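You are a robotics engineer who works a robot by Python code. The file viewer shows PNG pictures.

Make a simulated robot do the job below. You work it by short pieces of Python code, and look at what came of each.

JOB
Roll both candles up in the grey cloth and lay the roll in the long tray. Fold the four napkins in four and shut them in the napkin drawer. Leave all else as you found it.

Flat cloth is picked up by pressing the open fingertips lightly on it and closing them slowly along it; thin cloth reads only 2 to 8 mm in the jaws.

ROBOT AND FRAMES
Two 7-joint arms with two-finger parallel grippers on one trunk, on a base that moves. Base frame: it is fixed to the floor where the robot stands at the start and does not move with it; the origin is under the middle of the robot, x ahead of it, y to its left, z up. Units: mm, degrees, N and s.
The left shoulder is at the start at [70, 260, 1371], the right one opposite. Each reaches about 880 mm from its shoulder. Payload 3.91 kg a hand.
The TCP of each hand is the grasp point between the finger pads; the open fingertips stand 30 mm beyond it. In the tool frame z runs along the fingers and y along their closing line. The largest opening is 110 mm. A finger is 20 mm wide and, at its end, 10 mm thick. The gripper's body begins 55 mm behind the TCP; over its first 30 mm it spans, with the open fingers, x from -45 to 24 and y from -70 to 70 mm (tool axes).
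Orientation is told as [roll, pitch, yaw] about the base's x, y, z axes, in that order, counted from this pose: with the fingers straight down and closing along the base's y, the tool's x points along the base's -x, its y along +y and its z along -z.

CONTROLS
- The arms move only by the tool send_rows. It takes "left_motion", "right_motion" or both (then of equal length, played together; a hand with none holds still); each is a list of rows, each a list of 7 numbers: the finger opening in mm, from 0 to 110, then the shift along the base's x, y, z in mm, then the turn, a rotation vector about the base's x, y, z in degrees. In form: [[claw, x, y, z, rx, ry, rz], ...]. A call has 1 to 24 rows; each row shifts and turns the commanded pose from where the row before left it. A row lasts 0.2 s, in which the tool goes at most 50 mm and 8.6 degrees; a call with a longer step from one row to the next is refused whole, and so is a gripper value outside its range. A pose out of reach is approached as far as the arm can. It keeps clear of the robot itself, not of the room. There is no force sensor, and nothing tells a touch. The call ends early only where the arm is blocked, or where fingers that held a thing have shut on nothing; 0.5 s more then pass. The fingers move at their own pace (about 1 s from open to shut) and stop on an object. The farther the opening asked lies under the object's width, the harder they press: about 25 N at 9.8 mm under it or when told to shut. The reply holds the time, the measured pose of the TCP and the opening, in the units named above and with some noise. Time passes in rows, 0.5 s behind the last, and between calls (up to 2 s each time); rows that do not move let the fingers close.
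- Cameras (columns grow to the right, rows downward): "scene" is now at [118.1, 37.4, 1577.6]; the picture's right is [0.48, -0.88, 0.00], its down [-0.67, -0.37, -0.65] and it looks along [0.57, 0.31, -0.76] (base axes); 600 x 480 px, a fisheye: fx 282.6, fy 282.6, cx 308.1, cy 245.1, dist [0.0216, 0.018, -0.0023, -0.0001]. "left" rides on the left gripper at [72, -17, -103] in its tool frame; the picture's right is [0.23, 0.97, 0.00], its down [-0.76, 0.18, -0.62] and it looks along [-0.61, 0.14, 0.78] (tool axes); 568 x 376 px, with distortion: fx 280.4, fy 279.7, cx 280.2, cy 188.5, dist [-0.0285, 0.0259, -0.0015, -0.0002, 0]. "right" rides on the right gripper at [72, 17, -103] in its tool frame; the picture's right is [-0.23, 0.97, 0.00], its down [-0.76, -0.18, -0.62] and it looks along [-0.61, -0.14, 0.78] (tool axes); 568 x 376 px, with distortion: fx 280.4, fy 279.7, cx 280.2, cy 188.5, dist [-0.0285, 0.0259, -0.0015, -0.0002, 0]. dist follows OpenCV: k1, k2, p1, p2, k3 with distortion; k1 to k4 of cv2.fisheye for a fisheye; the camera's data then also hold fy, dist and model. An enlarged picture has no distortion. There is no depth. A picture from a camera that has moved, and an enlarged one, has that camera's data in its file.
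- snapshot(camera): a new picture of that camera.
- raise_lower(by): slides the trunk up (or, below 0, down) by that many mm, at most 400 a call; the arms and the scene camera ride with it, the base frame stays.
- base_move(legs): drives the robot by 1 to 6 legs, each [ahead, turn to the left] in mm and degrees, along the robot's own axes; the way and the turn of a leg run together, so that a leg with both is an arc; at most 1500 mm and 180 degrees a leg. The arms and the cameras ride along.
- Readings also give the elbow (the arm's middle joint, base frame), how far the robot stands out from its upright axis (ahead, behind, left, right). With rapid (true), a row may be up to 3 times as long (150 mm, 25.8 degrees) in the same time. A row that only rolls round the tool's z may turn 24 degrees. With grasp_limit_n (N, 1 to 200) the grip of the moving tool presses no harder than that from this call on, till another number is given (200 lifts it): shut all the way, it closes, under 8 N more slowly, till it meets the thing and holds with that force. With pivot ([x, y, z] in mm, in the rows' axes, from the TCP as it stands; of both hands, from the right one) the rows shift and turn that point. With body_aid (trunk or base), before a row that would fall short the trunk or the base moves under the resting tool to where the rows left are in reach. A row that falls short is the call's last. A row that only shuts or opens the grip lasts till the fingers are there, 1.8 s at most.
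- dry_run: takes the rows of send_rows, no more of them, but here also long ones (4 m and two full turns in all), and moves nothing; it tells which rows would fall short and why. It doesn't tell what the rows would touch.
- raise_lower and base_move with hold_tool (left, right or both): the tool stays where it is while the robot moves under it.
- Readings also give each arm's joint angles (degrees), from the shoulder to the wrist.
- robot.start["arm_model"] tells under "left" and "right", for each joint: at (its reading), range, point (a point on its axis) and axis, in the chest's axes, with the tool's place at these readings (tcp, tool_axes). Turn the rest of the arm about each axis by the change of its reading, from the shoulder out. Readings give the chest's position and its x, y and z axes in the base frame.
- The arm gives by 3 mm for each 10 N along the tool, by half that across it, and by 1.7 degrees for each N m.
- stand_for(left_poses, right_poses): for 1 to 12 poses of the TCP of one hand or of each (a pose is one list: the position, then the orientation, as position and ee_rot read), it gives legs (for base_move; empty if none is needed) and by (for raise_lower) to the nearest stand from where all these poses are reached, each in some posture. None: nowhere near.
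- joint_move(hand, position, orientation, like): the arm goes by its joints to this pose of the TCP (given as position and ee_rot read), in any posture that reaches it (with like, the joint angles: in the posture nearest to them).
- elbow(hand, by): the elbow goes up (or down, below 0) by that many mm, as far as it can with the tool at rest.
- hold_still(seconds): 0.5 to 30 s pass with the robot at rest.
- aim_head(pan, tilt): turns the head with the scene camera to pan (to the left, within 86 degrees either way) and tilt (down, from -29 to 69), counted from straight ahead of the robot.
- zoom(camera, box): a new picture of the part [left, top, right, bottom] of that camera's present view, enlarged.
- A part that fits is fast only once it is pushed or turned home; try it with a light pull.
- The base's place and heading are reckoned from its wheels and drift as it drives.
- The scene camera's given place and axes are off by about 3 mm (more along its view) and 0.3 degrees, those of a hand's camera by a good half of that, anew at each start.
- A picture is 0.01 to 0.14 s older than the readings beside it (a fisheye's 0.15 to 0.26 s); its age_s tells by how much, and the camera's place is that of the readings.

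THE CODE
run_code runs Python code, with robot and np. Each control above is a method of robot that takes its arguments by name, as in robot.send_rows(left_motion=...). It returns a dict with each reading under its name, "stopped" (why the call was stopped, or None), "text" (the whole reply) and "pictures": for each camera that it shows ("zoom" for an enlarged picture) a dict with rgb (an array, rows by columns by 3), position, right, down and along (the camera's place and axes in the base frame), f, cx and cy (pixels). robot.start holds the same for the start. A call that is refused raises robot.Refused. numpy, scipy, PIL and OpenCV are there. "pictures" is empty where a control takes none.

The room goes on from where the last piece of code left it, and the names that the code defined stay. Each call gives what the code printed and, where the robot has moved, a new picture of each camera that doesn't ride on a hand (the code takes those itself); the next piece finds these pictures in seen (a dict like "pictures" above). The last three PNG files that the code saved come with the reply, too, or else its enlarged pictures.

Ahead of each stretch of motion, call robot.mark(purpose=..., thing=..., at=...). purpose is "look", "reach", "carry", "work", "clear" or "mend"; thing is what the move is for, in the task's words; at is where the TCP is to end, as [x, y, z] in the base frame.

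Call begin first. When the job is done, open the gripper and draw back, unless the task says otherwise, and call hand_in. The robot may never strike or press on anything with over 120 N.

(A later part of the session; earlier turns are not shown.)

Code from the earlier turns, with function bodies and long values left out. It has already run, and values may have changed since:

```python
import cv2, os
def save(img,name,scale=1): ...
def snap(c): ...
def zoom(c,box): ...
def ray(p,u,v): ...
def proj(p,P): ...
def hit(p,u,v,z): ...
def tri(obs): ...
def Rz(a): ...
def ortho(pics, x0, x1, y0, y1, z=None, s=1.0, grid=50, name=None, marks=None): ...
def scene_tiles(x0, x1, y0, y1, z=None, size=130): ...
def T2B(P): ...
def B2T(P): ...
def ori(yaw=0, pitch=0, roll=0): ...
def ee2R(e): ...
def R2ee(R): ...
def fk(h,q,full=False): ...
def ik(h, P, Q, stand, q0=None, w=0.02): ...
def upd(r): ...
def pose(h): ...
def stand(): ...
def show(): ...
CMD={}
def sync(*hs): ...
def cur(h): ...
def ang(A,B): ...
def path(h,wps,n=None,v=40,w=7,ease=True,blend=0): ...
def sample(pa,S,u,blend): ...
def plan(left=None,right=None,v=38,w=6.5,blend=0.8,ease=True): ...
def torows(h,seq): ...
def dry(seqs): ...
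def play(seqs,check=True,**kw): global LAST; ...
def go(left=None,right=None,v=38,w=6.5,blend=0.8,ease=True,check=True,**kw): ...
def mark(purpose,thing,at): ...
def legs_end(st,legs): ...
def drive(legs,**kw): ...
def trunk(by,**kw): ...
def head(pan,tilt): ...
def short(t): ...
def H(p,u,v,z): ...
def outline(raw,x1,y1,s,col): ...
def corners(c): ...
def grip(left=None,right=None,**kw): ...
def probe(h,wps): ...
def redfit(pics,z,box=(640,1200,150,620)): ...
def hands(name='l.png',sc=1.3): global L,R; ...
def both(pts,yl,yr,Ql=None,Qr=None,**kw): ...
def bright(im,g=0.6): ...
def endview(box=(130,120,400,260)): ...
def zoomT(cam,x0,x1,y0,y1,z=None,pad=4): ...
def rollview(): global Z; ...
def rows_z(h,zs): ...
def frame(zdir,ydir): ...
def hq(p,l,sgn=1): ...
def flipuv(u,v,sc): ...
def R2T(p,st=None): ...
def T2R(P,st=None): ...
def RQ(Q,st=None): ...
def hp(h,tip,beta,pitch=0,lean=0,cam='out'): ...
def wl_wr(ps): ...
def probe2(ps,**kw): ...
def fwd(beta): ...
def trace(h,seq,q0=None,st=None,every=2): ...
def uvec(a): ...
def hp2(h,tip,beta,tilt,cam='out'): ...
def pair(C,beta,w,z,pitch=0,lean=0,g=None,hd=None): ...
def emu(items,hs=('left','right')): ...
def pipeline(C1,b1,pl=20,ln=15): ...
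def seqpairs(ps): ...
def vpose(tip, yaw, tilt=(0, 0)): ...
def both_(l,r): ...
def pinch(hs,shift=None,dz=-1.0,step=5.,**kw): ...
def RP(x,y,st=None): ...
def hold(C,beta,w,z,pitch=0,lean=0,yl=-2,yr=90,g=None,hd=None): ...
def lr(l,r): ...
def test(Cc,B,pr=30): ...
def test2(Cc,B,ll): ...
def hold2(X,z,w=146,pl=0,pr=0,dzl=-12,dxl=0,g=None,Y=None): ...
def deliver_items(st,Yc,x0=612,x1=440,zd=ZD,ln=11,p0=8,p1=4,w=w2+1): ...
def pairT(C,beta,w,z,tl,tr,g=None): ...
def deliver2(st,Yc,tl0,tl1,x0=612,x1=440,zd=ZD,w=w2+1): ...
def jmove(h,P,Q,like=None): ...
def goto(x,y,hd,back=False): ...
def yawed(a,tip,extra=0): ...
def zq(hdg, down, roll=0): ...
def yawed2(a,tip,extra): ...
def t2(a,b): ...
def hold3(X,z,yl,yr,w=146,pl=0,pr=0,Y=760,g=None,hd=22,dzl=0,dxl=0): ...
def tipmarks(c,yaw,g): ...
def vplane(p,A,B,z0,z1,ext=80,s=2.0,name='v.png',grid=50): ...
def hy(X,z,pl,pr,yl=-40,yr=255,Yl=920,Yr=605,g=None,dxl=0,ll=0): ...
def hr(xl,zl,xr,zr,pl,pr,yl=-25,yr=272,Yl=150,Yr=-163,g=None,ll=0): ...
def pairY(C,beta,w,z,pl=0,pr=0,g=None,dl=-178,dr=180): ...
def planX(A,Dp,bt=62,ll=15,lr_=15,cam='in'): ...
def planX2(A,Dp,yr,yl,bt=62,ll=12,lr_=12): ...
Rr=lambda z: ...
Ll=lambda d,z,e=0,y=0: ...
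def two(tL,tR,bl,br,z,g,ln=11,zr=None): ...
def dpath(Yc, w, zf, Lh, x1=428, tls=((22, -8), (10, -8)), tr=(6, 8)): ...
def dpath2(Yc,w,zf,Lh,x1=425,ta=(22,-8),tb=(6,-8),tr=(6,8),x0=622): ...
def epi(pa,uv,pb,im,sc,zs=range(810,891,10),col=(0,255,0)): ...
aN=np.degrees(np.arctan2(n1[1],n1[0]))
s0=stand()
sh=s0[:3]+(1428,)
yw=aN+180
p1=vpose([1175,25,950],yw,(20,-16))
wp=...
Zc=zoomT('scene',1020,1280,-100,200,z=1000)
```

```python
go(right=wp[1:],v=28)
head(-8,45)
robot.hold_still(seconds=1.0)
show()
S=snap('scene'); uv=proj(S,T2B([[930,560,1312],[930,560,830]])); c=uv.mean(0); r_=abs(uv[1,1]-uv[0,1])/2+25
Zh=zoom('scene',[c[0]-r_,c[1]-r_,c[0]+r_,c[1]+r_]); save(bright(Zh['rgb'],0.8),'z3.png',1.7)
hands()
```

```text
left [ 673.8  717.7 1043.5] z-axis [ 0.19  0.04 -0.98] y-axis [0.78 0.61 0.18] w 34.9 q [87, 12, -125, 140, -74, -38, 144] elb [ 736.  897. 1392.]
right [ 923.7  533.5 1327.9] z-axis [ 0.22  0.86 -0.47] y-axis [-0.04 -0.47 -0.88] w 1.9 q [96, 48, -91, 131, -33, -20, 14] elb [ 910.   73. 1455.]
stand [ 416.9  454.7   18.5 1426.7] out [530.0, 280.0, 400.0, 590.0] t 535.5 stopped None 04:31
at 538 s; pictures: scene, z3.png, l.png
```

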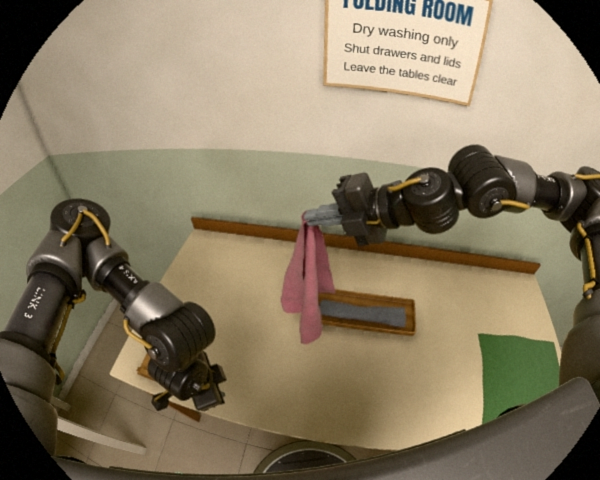

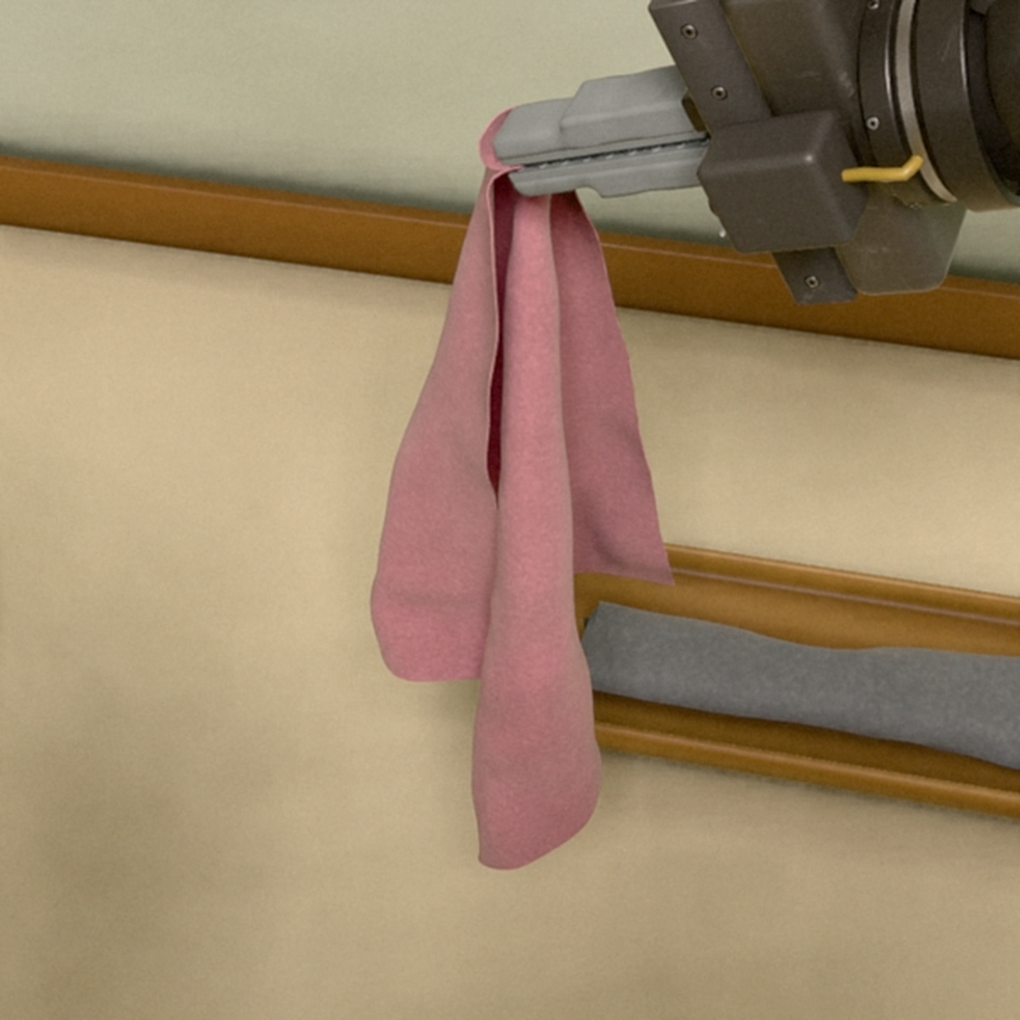

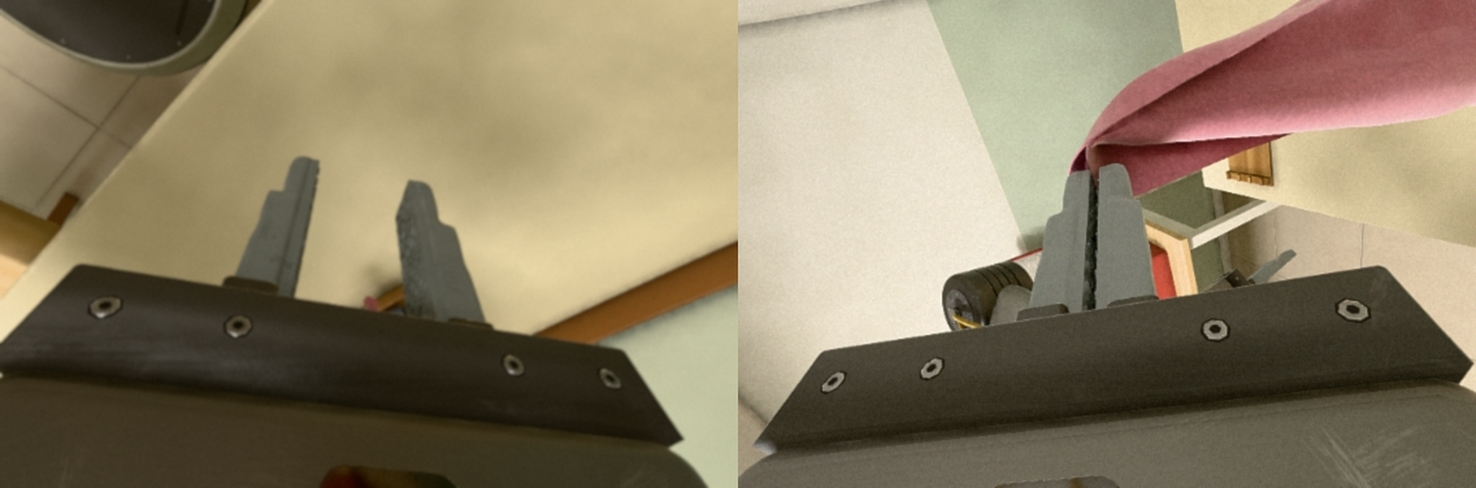

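```python
s0=stand()
def Rhang(tip,bt,p,lean=0):
    # right hand: +y along the hand line toward the left hand; fingers pitched p along the fold direction
    return vpose(tip,bt-90,p*fwd(bt)+lean*uvec(bt))
def Lhang(tip,bt,p,lean=0,cam='in'):
    return vpose(tip,bt if cam=='in' else bt-180,p*fwd(bt)-lean*uvec(bt))
for bt in (128,138):
    u=uvec(bt); f=fwd(bt)
    pr=Rhang([965,620,1305],bt,62)
    print(bt,'roll',probe('right',[pr]))
    P1=np.array([965,620])+65*u
    for cam in ('in','out'):
        Cc=np.array([880.,720.]); w=160
        def hp_(C,z,p): return {'left':Lhang([*(C+w*u),z],bt,p,0,cam)+(0,),'right':Rhang([*(C-w*u),z],bt,p)+(0,)}
        it=[(s0,{'left':Lhang([*(P1+90*u),1010],bt,0,65,cam)+(60,),'right':pr+(0,)}),(s0,{'left':Lhang([*P1,985],bt,0,70,cam)+(60,),'right':pr+(0,)}),
            (s0,hp_(Cc+70*f,1160,32)),(s0,hp_(Cc-20*f,1060,20)),(s0,hp_(Cc-120*f,965,8)),(s0,hp_(Cc+20*f,810,0))]
        print('  ',cam,emu(it)[:330].replace('\n',' | '))
```

```text
128 roll [ 942.  598. 1320.] right hand would fall short: row 17, 18 (row 17: joint 5, 7 at its end (1 is at the shoulder); short by 2.0 mm and 3.0 degrees; another posture of the arm reaches the last pose
   in left hand would fall short: row 1, 2, 3, 4, 5, 6 (row 1: joint 3, 5 at its end (1 is at the shoulder); short by 139.0 mm and 132.0 degrees; another posture of the arm reaches the last pose | right hand would fall short: row 1, 2, 3, 6 (row 1: joint 5, 7 at its end (1 is at the shoulder); short by 6.0 mm and 12.0 degrees; the last 
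   out right hand would fall short: row 1, 2, 3, 6 (row 1: joint 5, 7 at its end (1 is at the shoulder); short by 6.0 mm and 11.0 degrees; the last pose is in reach with the trunk moved by -150.0 mm
138 roll OK
   in left hand would fall short: row 1, 2, 3, 4, 5, 6 (row 1: joint 3, 5 at its end (1 is at the shoulder); short by 117.0 mm and 125.0 degrees; another posture of the arm reaches the last pose | right hand would fall short: row 6 (row 6: joint 3 at its end (1 is at the shoulder); short by 44.0 mm and 2.0 degrees; the last pose is in r
   out right hand would fall short: row 6 (row 6: joint 3 at its end (1 is at the shoulder); short by 44.0 mm and 2.0 degrees; the last pose is in reach with the trunk moved by -50.0 mm
at 538 s; pictures: scene
```

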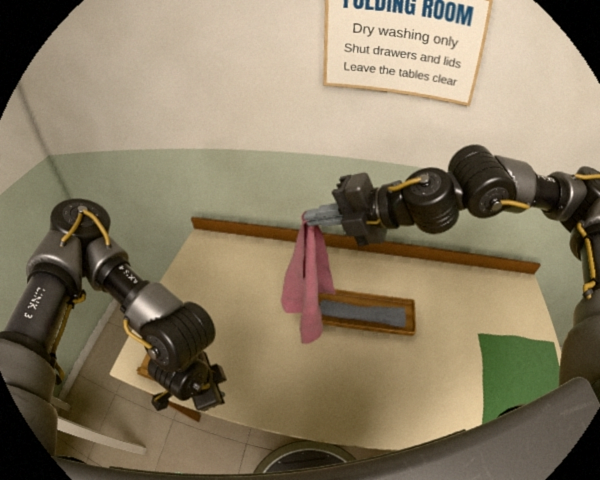

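```python
bt=138; u=uvec(bt); f=fwd(bt)
pr=Rhang([965,620,1308],bt,62)
mark('work','pink napkin (turn its free corner to the left hand)',pr[0])
go(right=[pr],v=30,w=7)
show()
```

```text
left [ 673.8  718.  1043.5] z-axis [ 0.19  0.04 -0.98] y-axis [0.78 0.61 0.18] w 34.9 q [87, 12, -125, 139, -73, -38, 144] elb [ 735.  898. 1392.]
right [ 947.8  600.3 1322.8] z-axis [ 0.59  0.65 -0.47] y-axis [-0.74  0.67 -0.  ] w 1.9 q [107, 21, -100, 127, -59, -50, 159] elb [ 932.  239. 1529.]
stand [ 416.7  455.1   18.5 1428.8] out [580.0, 280.0, 400.0, 440.0] t 542.0 stopped None 04:34
at 542 s; pictures: scene
```

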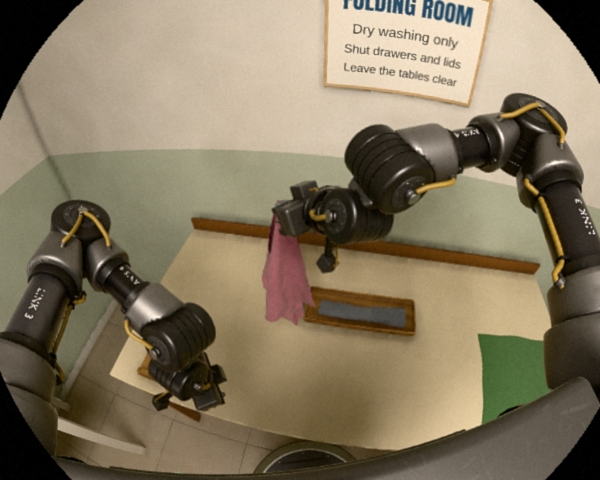

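```python
S=snap('scene'); uv=proj(S,T2B([[965,620,1312],[965,620,830]])); c=uv.mean(0); r_=abs(uv[1,1]-uv[0,1])/2+22
Zh=zoom('scene',[c[0]-r_,c[1]-r_,c[0]+r_,c[1]+r_]); save(bright(Zh['rgb'],0.8),'z3.png',1.7)
hands()
```

```text
at 544 s; pictures: z3.png, l.png
```

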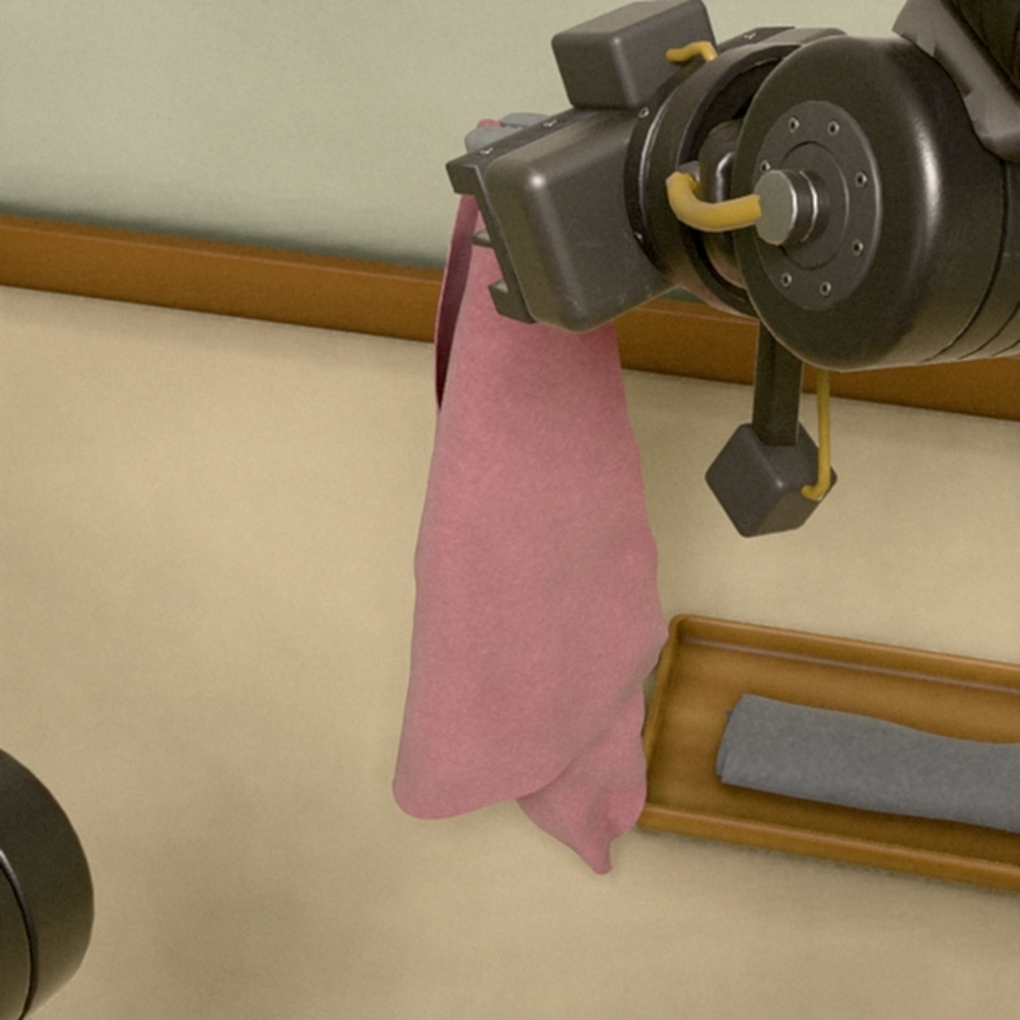

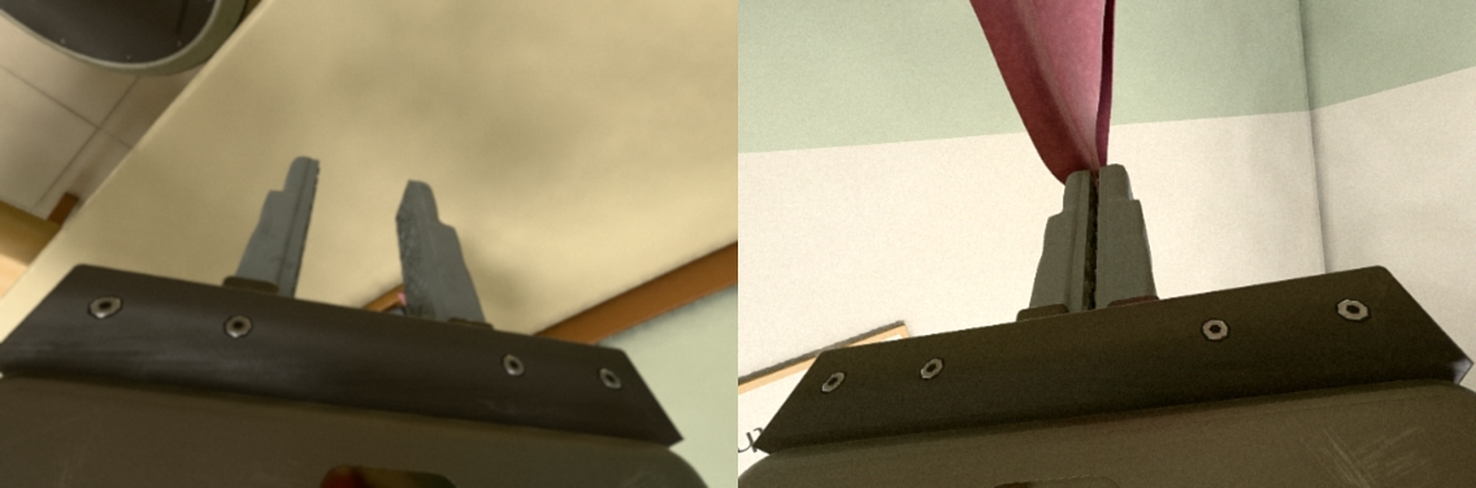

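```python
print(H(Zh,400/1.7,800/1.7,950),H(Zh,600/1.7,872/1.7,845))
pl=Lhang([835,790,1010],128,0,68,'out')
print(probe('left',[pl+(60,)]))
mark('reach','second corner of the pink napkin',[920,690,990])
go(left=[pl+(60,)],v=34,w=7.5)
show()
L=snap('left'); save(bright(np.rot90(L['rgb'],2),.85),'l.png',2.0)
```

```text
[917.51 681.92 950.  ] [952.66 594.11 845.  ]
OK
left [ 817.1  812.2 1022. ] z-axis [ 0.57 -0.73 -0.37] y-axis [0.79 0.62 0.  ] w 59.0 q [53, 55, -98, 96, 1, 20, 52] elb [ 485. 1063. 1280.]
right [ 947.5  600.3 1323. ] z-axis [ 0.59  0.65 -0.47] y-axis [-0.74  0.67 -0.  ] w 1.9 q [107, 21, -100, 127, -59, -49, 159] elb [ 932.  239. 1529.]
stand [ 416.7  455.    18.5 1427.8] out [580.0, 280.0, 630.0, 440.0] t 548.9 stopped None 04:35
at 549 s; pictures: scene, l.png
```

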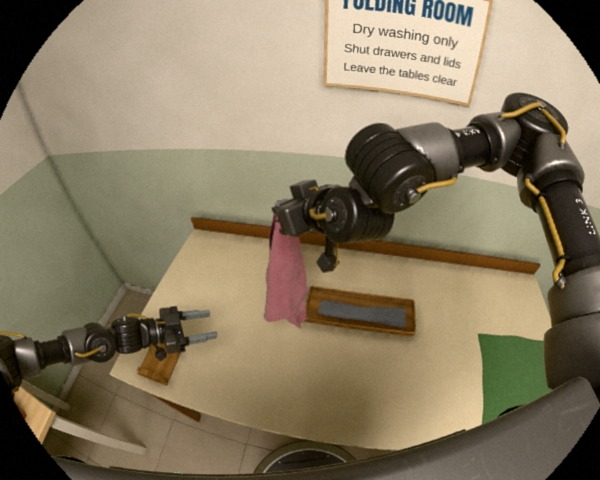

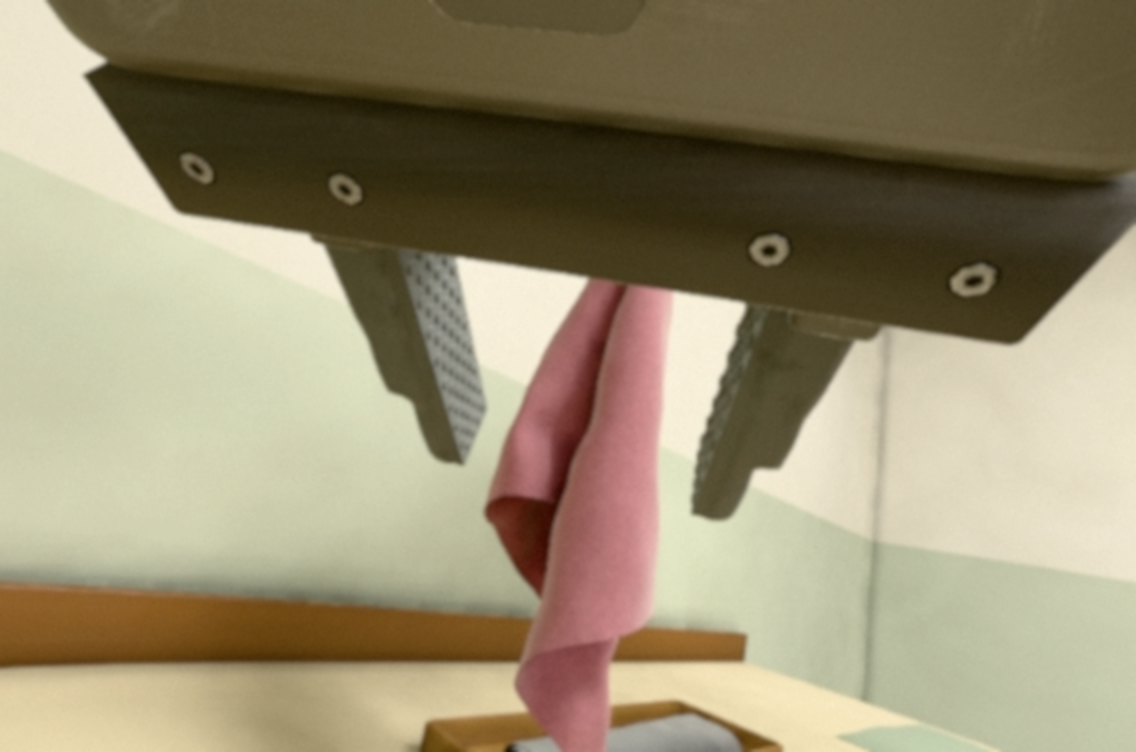

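```python
Zl=zoom('left',[200,0,370,240]); save(bright(np.rot90(Zl['rgb'],2),.85),'z1.png',1.8)
S=snap('scene'); uv=proj(S,T2B([[965,620,1312],[965,620,830]])); c=uv.mean(0); r_=abs(uv[1,1]-uv[0,1])/2+22
Zh=zoom('scene',[c[0]-r_,c[1]-r_,c[0]+r_,c[1]+r_]); save(bright(Zh['rgb'],0.8),'z3.png',1.4)
print(Zl['rgb'].shape)
```

```text
(377, 568, 3)
at 549 s; pictures: z1.png, z3.png
```

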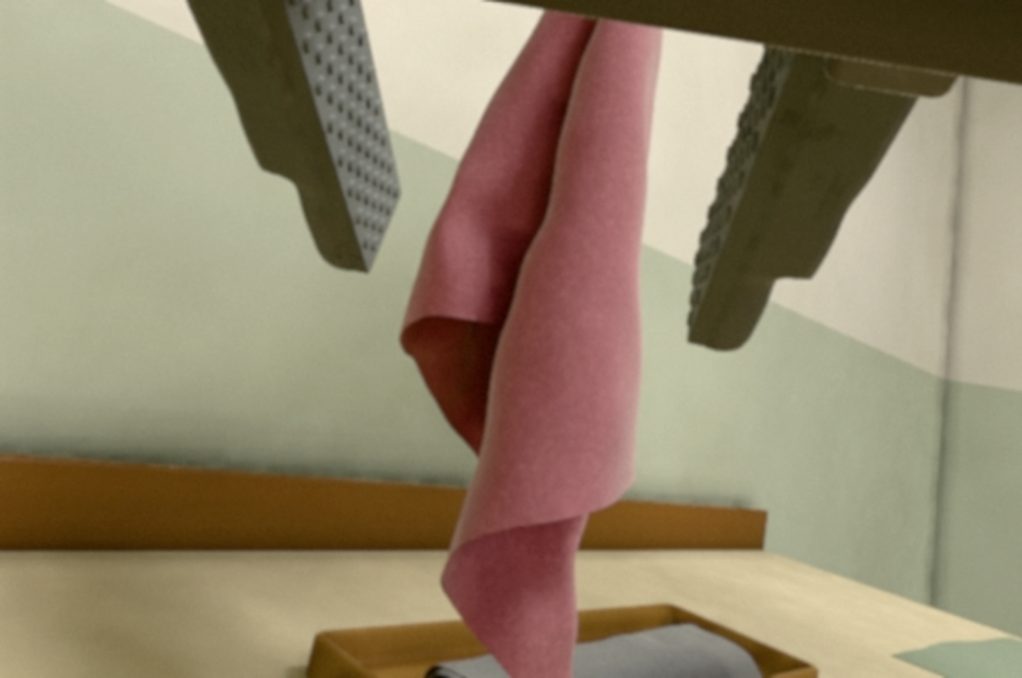

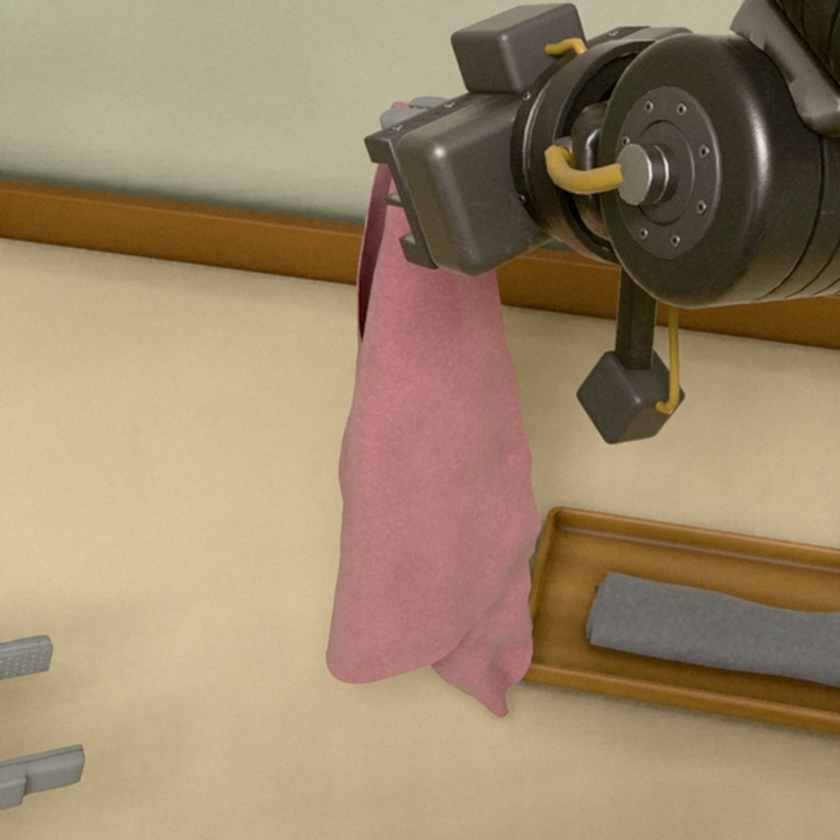

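```python
for tip,h_ in (([1075,600,1305],5),([1060,600,1305],10),([1050,620,1305],15)):
    pr=vpose(tip,h_+90+8,60*uvec(h_))
    t=probe('right',[pr]); print(tip,h_,t, pr[1][:,1].round(2))
    if t=='OK': break
if t=='OK':
    mark('work','pink napkin (turn its free corner to the left hand)',pr[0])
    go(right=[pr],v=30,w=7)
    show()
```

```text
[1075, 600, 1305] 5 OK [-0.48 -0.18 -0.86]
left [ 817.   812.1 1021.9] z-axis [ 0.58 -0.73 -0.37] y-axis [0.79 0.62 0.  ] w 59.0 q [53, 55, -99, 96, 1, 20, 52] elb [ 485. 1063. 1280.]
right [1049.8  598.7 1320.2] z-axis [ 0.86  0.07 -0.5 ] y-axis [-0.48 -0.18 -0.86] w 1.9 q [122, -7, -126, 98, -75, -28, 112] elb [ 852.  405. 1607.]
stand [ 416.8  455.    18.5 1428.3] out [680.0, 280.0, 630.0, 320.0] t 552.5 stopped None 04:37
at 553 s; pictures: scene
```

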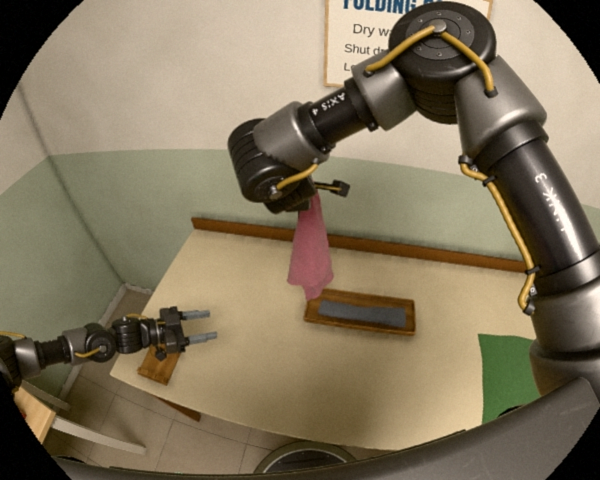

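```python
def lookhang(sc=1.5):
    global Zh,L,Zl
    tp=cur('right')[0]+30*cur('right')[1][:,2]
    S=snap('scene'); uv=proj(S,T2B([tp,[tp[0],tp[1],830]])); c=uv.mean(0); r_=abs(uv[1,1]-uv[0,1])/2+22
    Zh=zoom('scene',[c[0]-r_,c[1]-r_,c[0]+r_,c[1]+r_]); save(bright(Zh['rgb'],0.8),'z3.png',sc)
    L=snap('left'); save(bright(np.rot90(L['rgb'],2),.85),'l.png',2.0)
lookhang()
```

```text
at 554 s; pictures: z3.png, l.png
```

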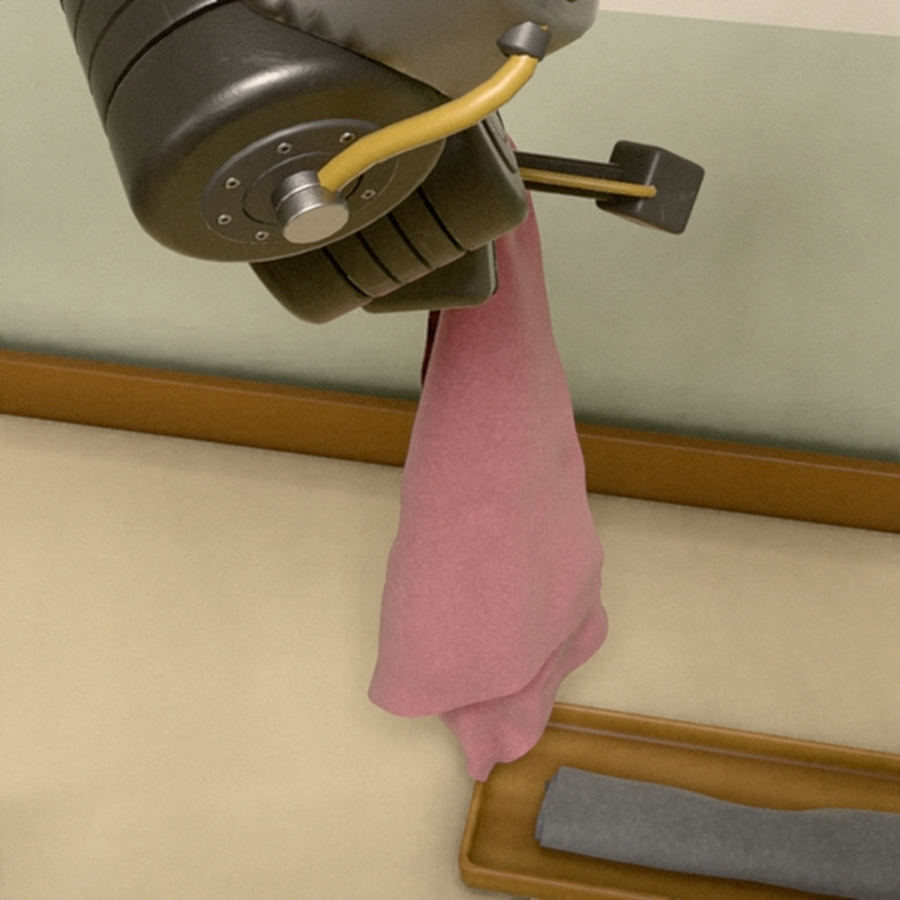

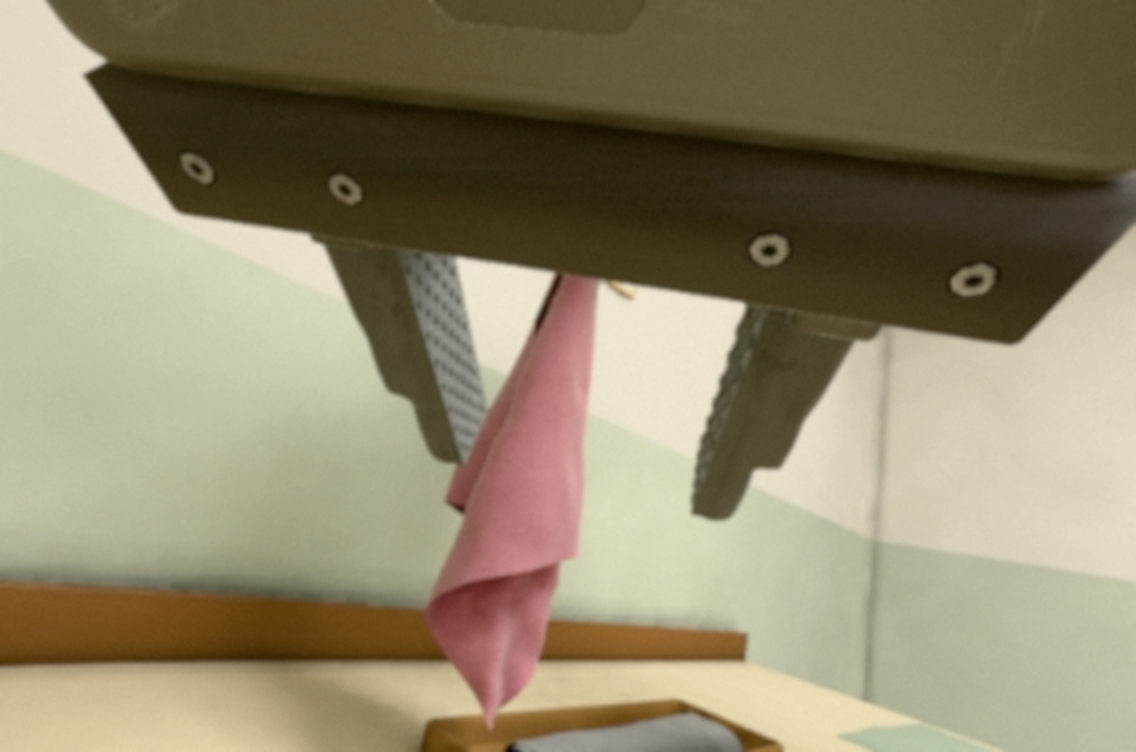

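```python
Zl=zoom('left',[250,5,370,175]); save(bright(np.rot90(Zl['rgb'],2),.85),'z1.png',1.8)
S=snap('scene'); Zs=zoom('scene',[275,235,345,305]); save(bright(Zs['rgb'],0.8),'z2.png',1.6)
R=snap('right'); save(bright(R['rgb'],.85),'z3.png',1.8)
```

```text
at 555 s; pictures: z1.png, z2.png, z3.png
```

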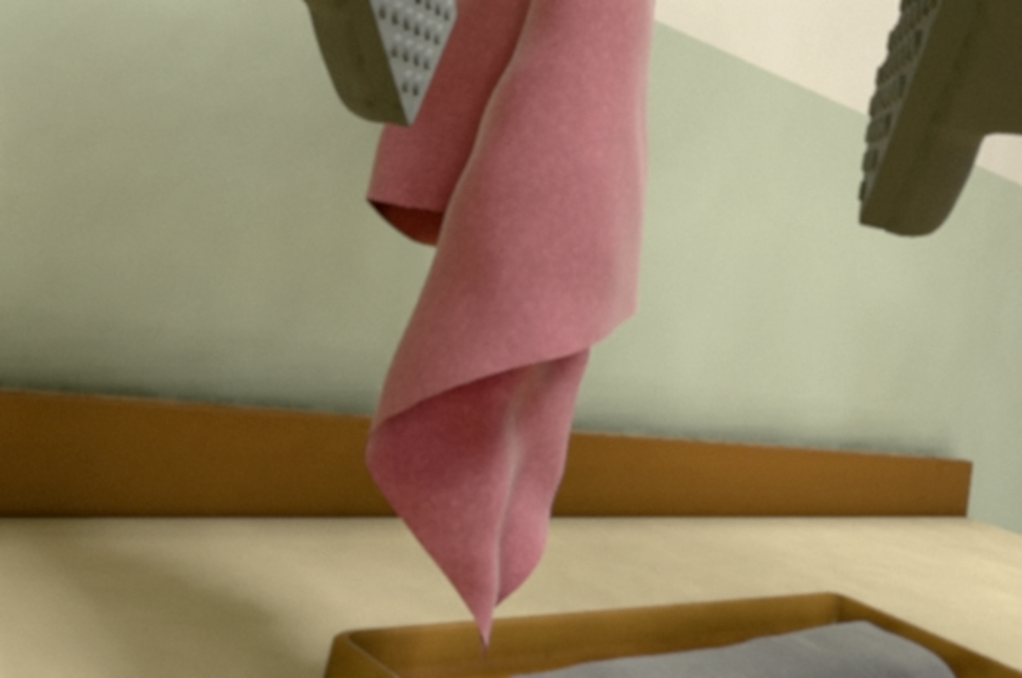

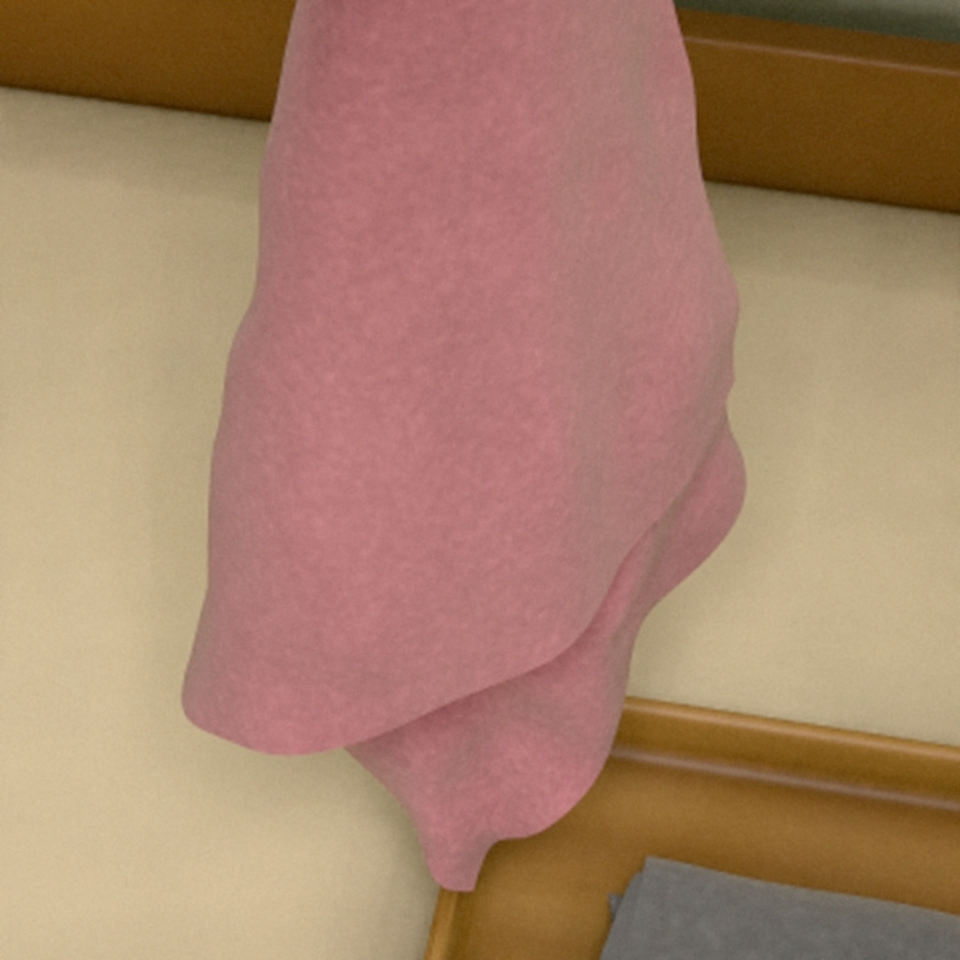

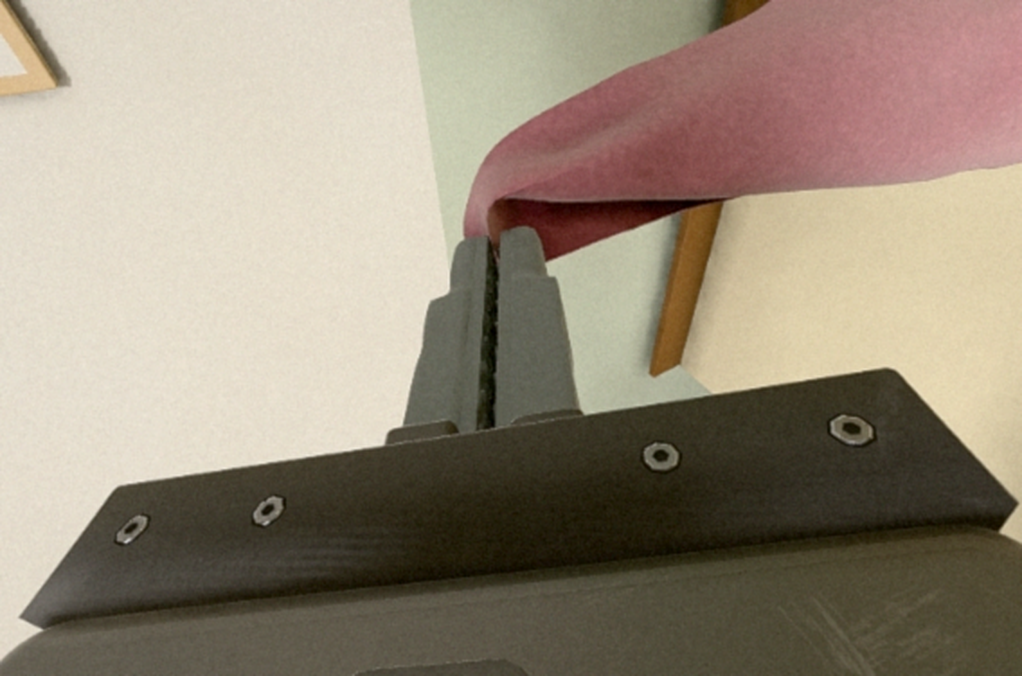

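```python
def unrot(p,u_,v_,sc): 
    h_,w_=p['rgb'].shape[:2]; return (w_-1-u_/sc,h_-1-v_/sc)
for n_,a,b in [('Q',(486,645),(470,888)),('leftfold',(368,455),(185,700)),('front',(635,313),(560,655))]:
    X,e=tri([(Zl,*unrot(Zl,*a,1.8)),(Zs,b[0]/1.6,b[1]/1.6)]); print(n_,B2T(X).round(),np.round(e,1))
for z in (960,975,990): print(z,H(Zl,*unrot(Zl,368,200,1.8),z).round(),H(Zl,*unrot(Zl,443,211,1.8),z).round())
print(B2T(L['position']))
Zl2=zoom('left',[240,120,360,260]); save(bright(np.rot90(Zl2['rgb'],2),.85),'z1.png',1.8)
```

```text
Q [1057.  580.  852.] [1. 1.]
leftfold [1057.  652.  914.] [0.9 0.9]
front [1041.  555.  976.] [0.6 0.6]
960 [-4220.  4183.   960.] [-1917.  2910.   960.]
975 [-1992.  2703.   975.] [-726. 2004.  975.]
990 [ 237. 1224.  990.] [ 465. 1097.  990.]
[727.11 898.04 993.3 ]
at 555 s; pictures: z1.png
```

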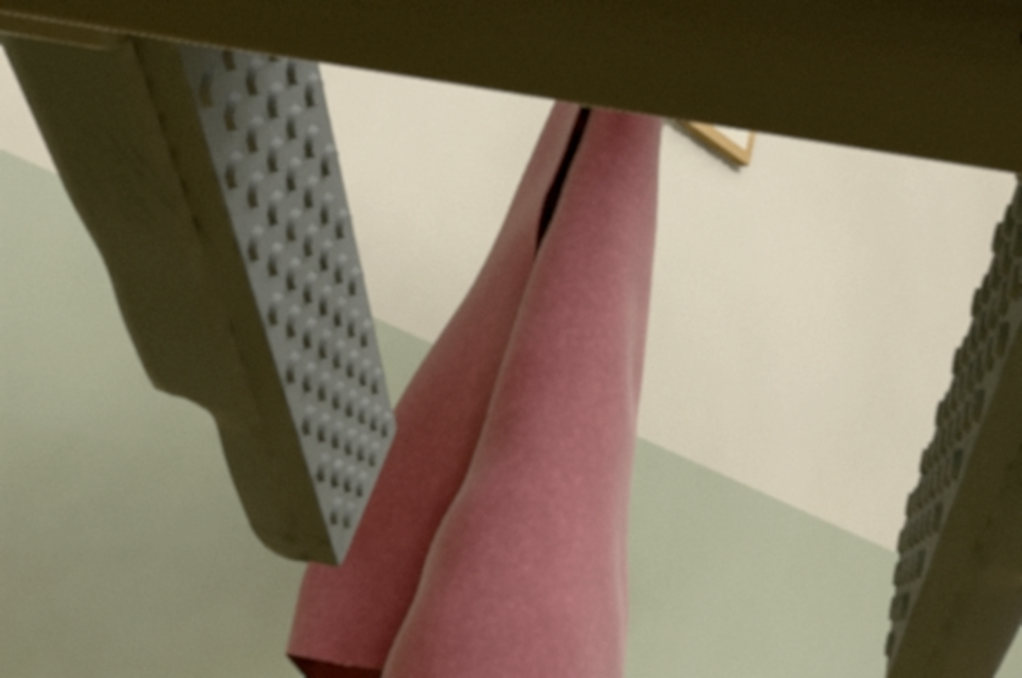

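```python
for tip,h_,yw_ in (([945,590,1312],72,110),([945,590,1312],65,100)):
    pr=vpose(tip,yw_,61*uvec(h_))
    t=probe('right',[pr]); print(t)
    if t=='OK': break
pl=Lhang([880,815,1035],112,0,66,'out'); print(probe('left',[pl+(60,)]))
if t=='OK':
    mark('reach','second corner of the pink napkin',[935,680,1020])
    go(right=[pr],left=[pl+(60,)],v=26,w=6.5)
    show()
```

```text
OK
OK
left [ 869.   841.3 1047.8] z-axis [ 0.35 -0.85 -0.4 ] y-axis [ 0.93  0.38 -0.  ] w 59.0 q [66, 47, -103, 77, -13, 44, 48] elb [ 559. 1047. 1309.]
right [ 937.7  565.6 1327.6] z-axis [ 0.27  0.83 -0.49] y-axis [-0.84 -0.04 -0.54] w 1.9 q [109, 40, -109, 127, -22, -24, 76] elb [ 918.  119. 1519.]
stand [ 416.6  455.2   18.5 1429.4] out [610.0, 280.0, 590.0, 550.0] t 558.0 stopped None 04:41
at 558 s; pictures: scene
```

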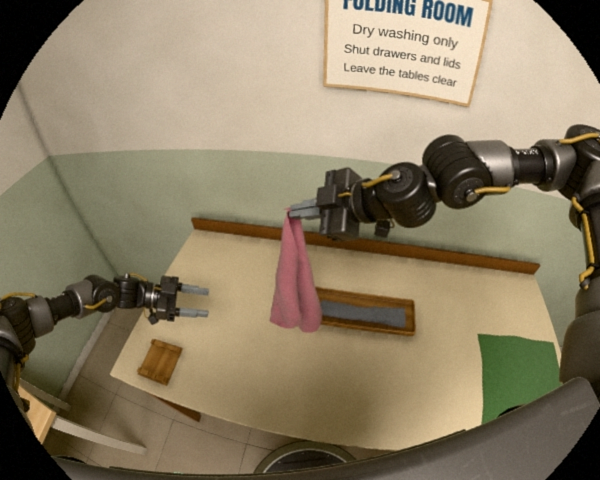

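```python
lookhang(1.6)
Zl=zoom('left',[190,0,390,200]); save(bright(np.rot90(Zl['rgb'],2),.85),'z1.png',1.8)
```

```text
at 560 s; pictures: z3.png, l.png, z1.png
```

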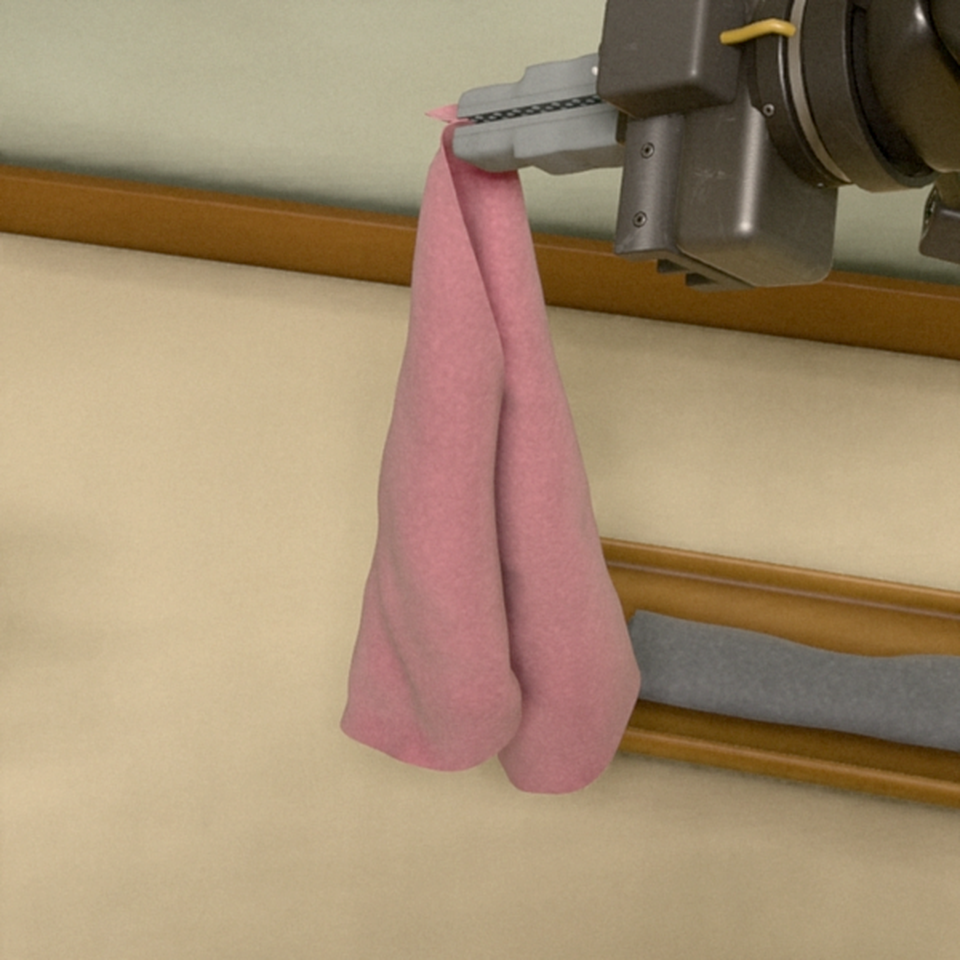

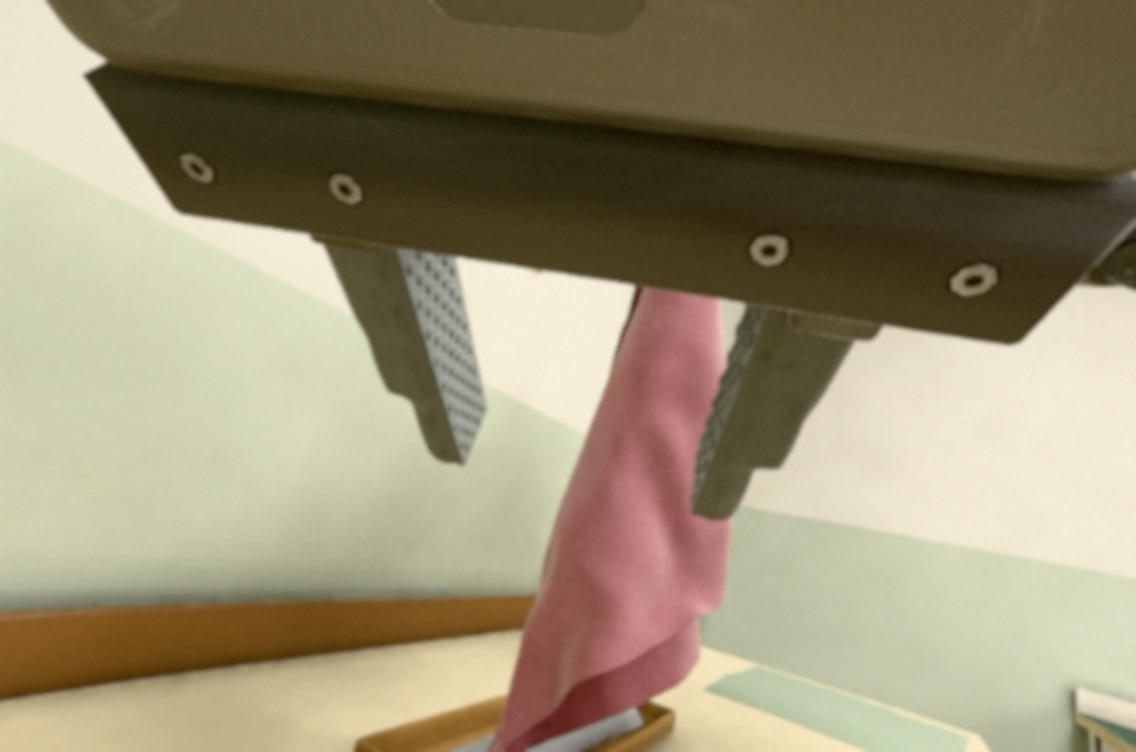

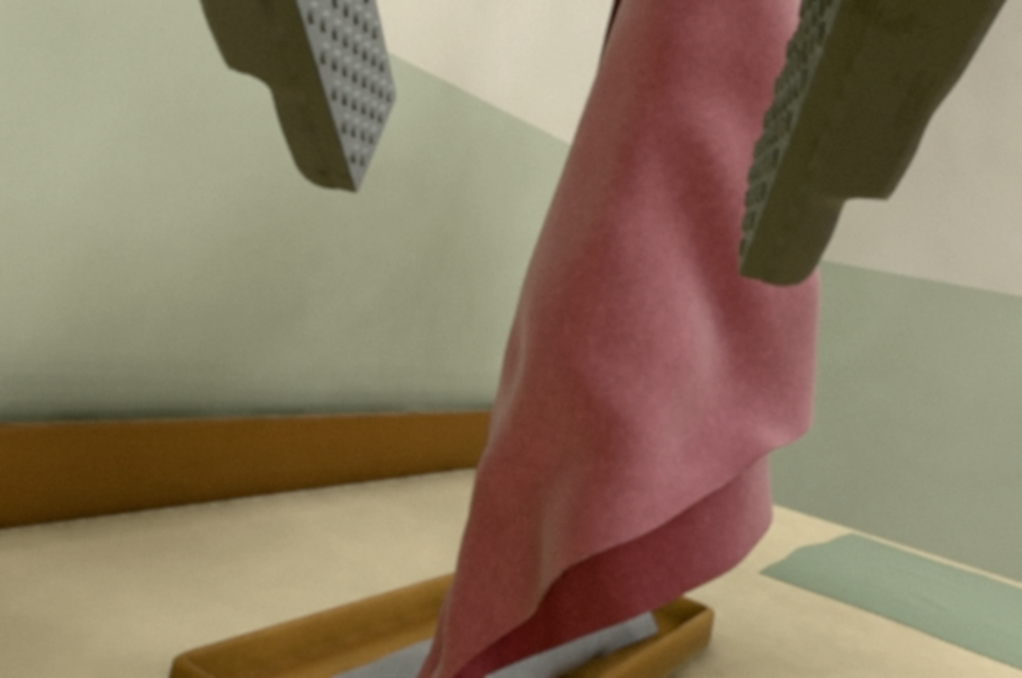

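```python
S=snap('scene'); Zs=zoom('scene',[262,280,328,346]); im=cv2.resize(bright(Zs['rgb'],.75).astype(np.uint8),None,fx=1.7,fy=1.7,interpolation=cv2.INTER_CUBIC)
save(im.copy(),'z3.png')
for (a,b),c in (((808,430),(0,255,0)),((770,450),(0,255,255)),((660,520),(255,255,0)),((555,580),(0,0,255)),((772,520),(255,255,255))):
    u_,v_=unrot(Zl,a,b,1.8); d=ray(Zl,u_,v_)[0]; o=np.array(Zl['position'])
    for t_ in range(200,401,20):
        X=o+d*t_; q=proj(Zs,X[None])[0]*1.7
        cv2.circle(im,(int(q[0]),int(q[1])),2,c,-1); cv2.putText(im,str(t_),(int(q[0])+3,int(q[1])-4),0,.4,c,1)
    print((a,b),[B2T(o+d*t_).round().tolist() for t_ in (260,300,340)])
save(im,'z2.png')
```

```text
(808, 430) [[858.0, 695.0, 1001.0], [866.0, 656.0, 997.0], [874.0, 617.0, 994.0]]
(770, 450) [[866.0, 698.0, 994.0], [875.0, 659.0, 990.0], [884.0, 620.0, 985.0]]
(660, 520) [[887.0, 707.0, 973.0], [900.0, 670.0, 965.0], [913.0, 633.0, 957.0]]
(555, 580) [[907.0, 719.0, 955.0], [922.0, 684.0, 944.0], [938.0, 649.0, 934.0]]
(772, 520) [[863.0, 699.0, 979.0], [872.0, 661.0, 972.0], [880.0, 622.0, 965.0]]
at 560 s; pictures: z3.png, z2.png
```

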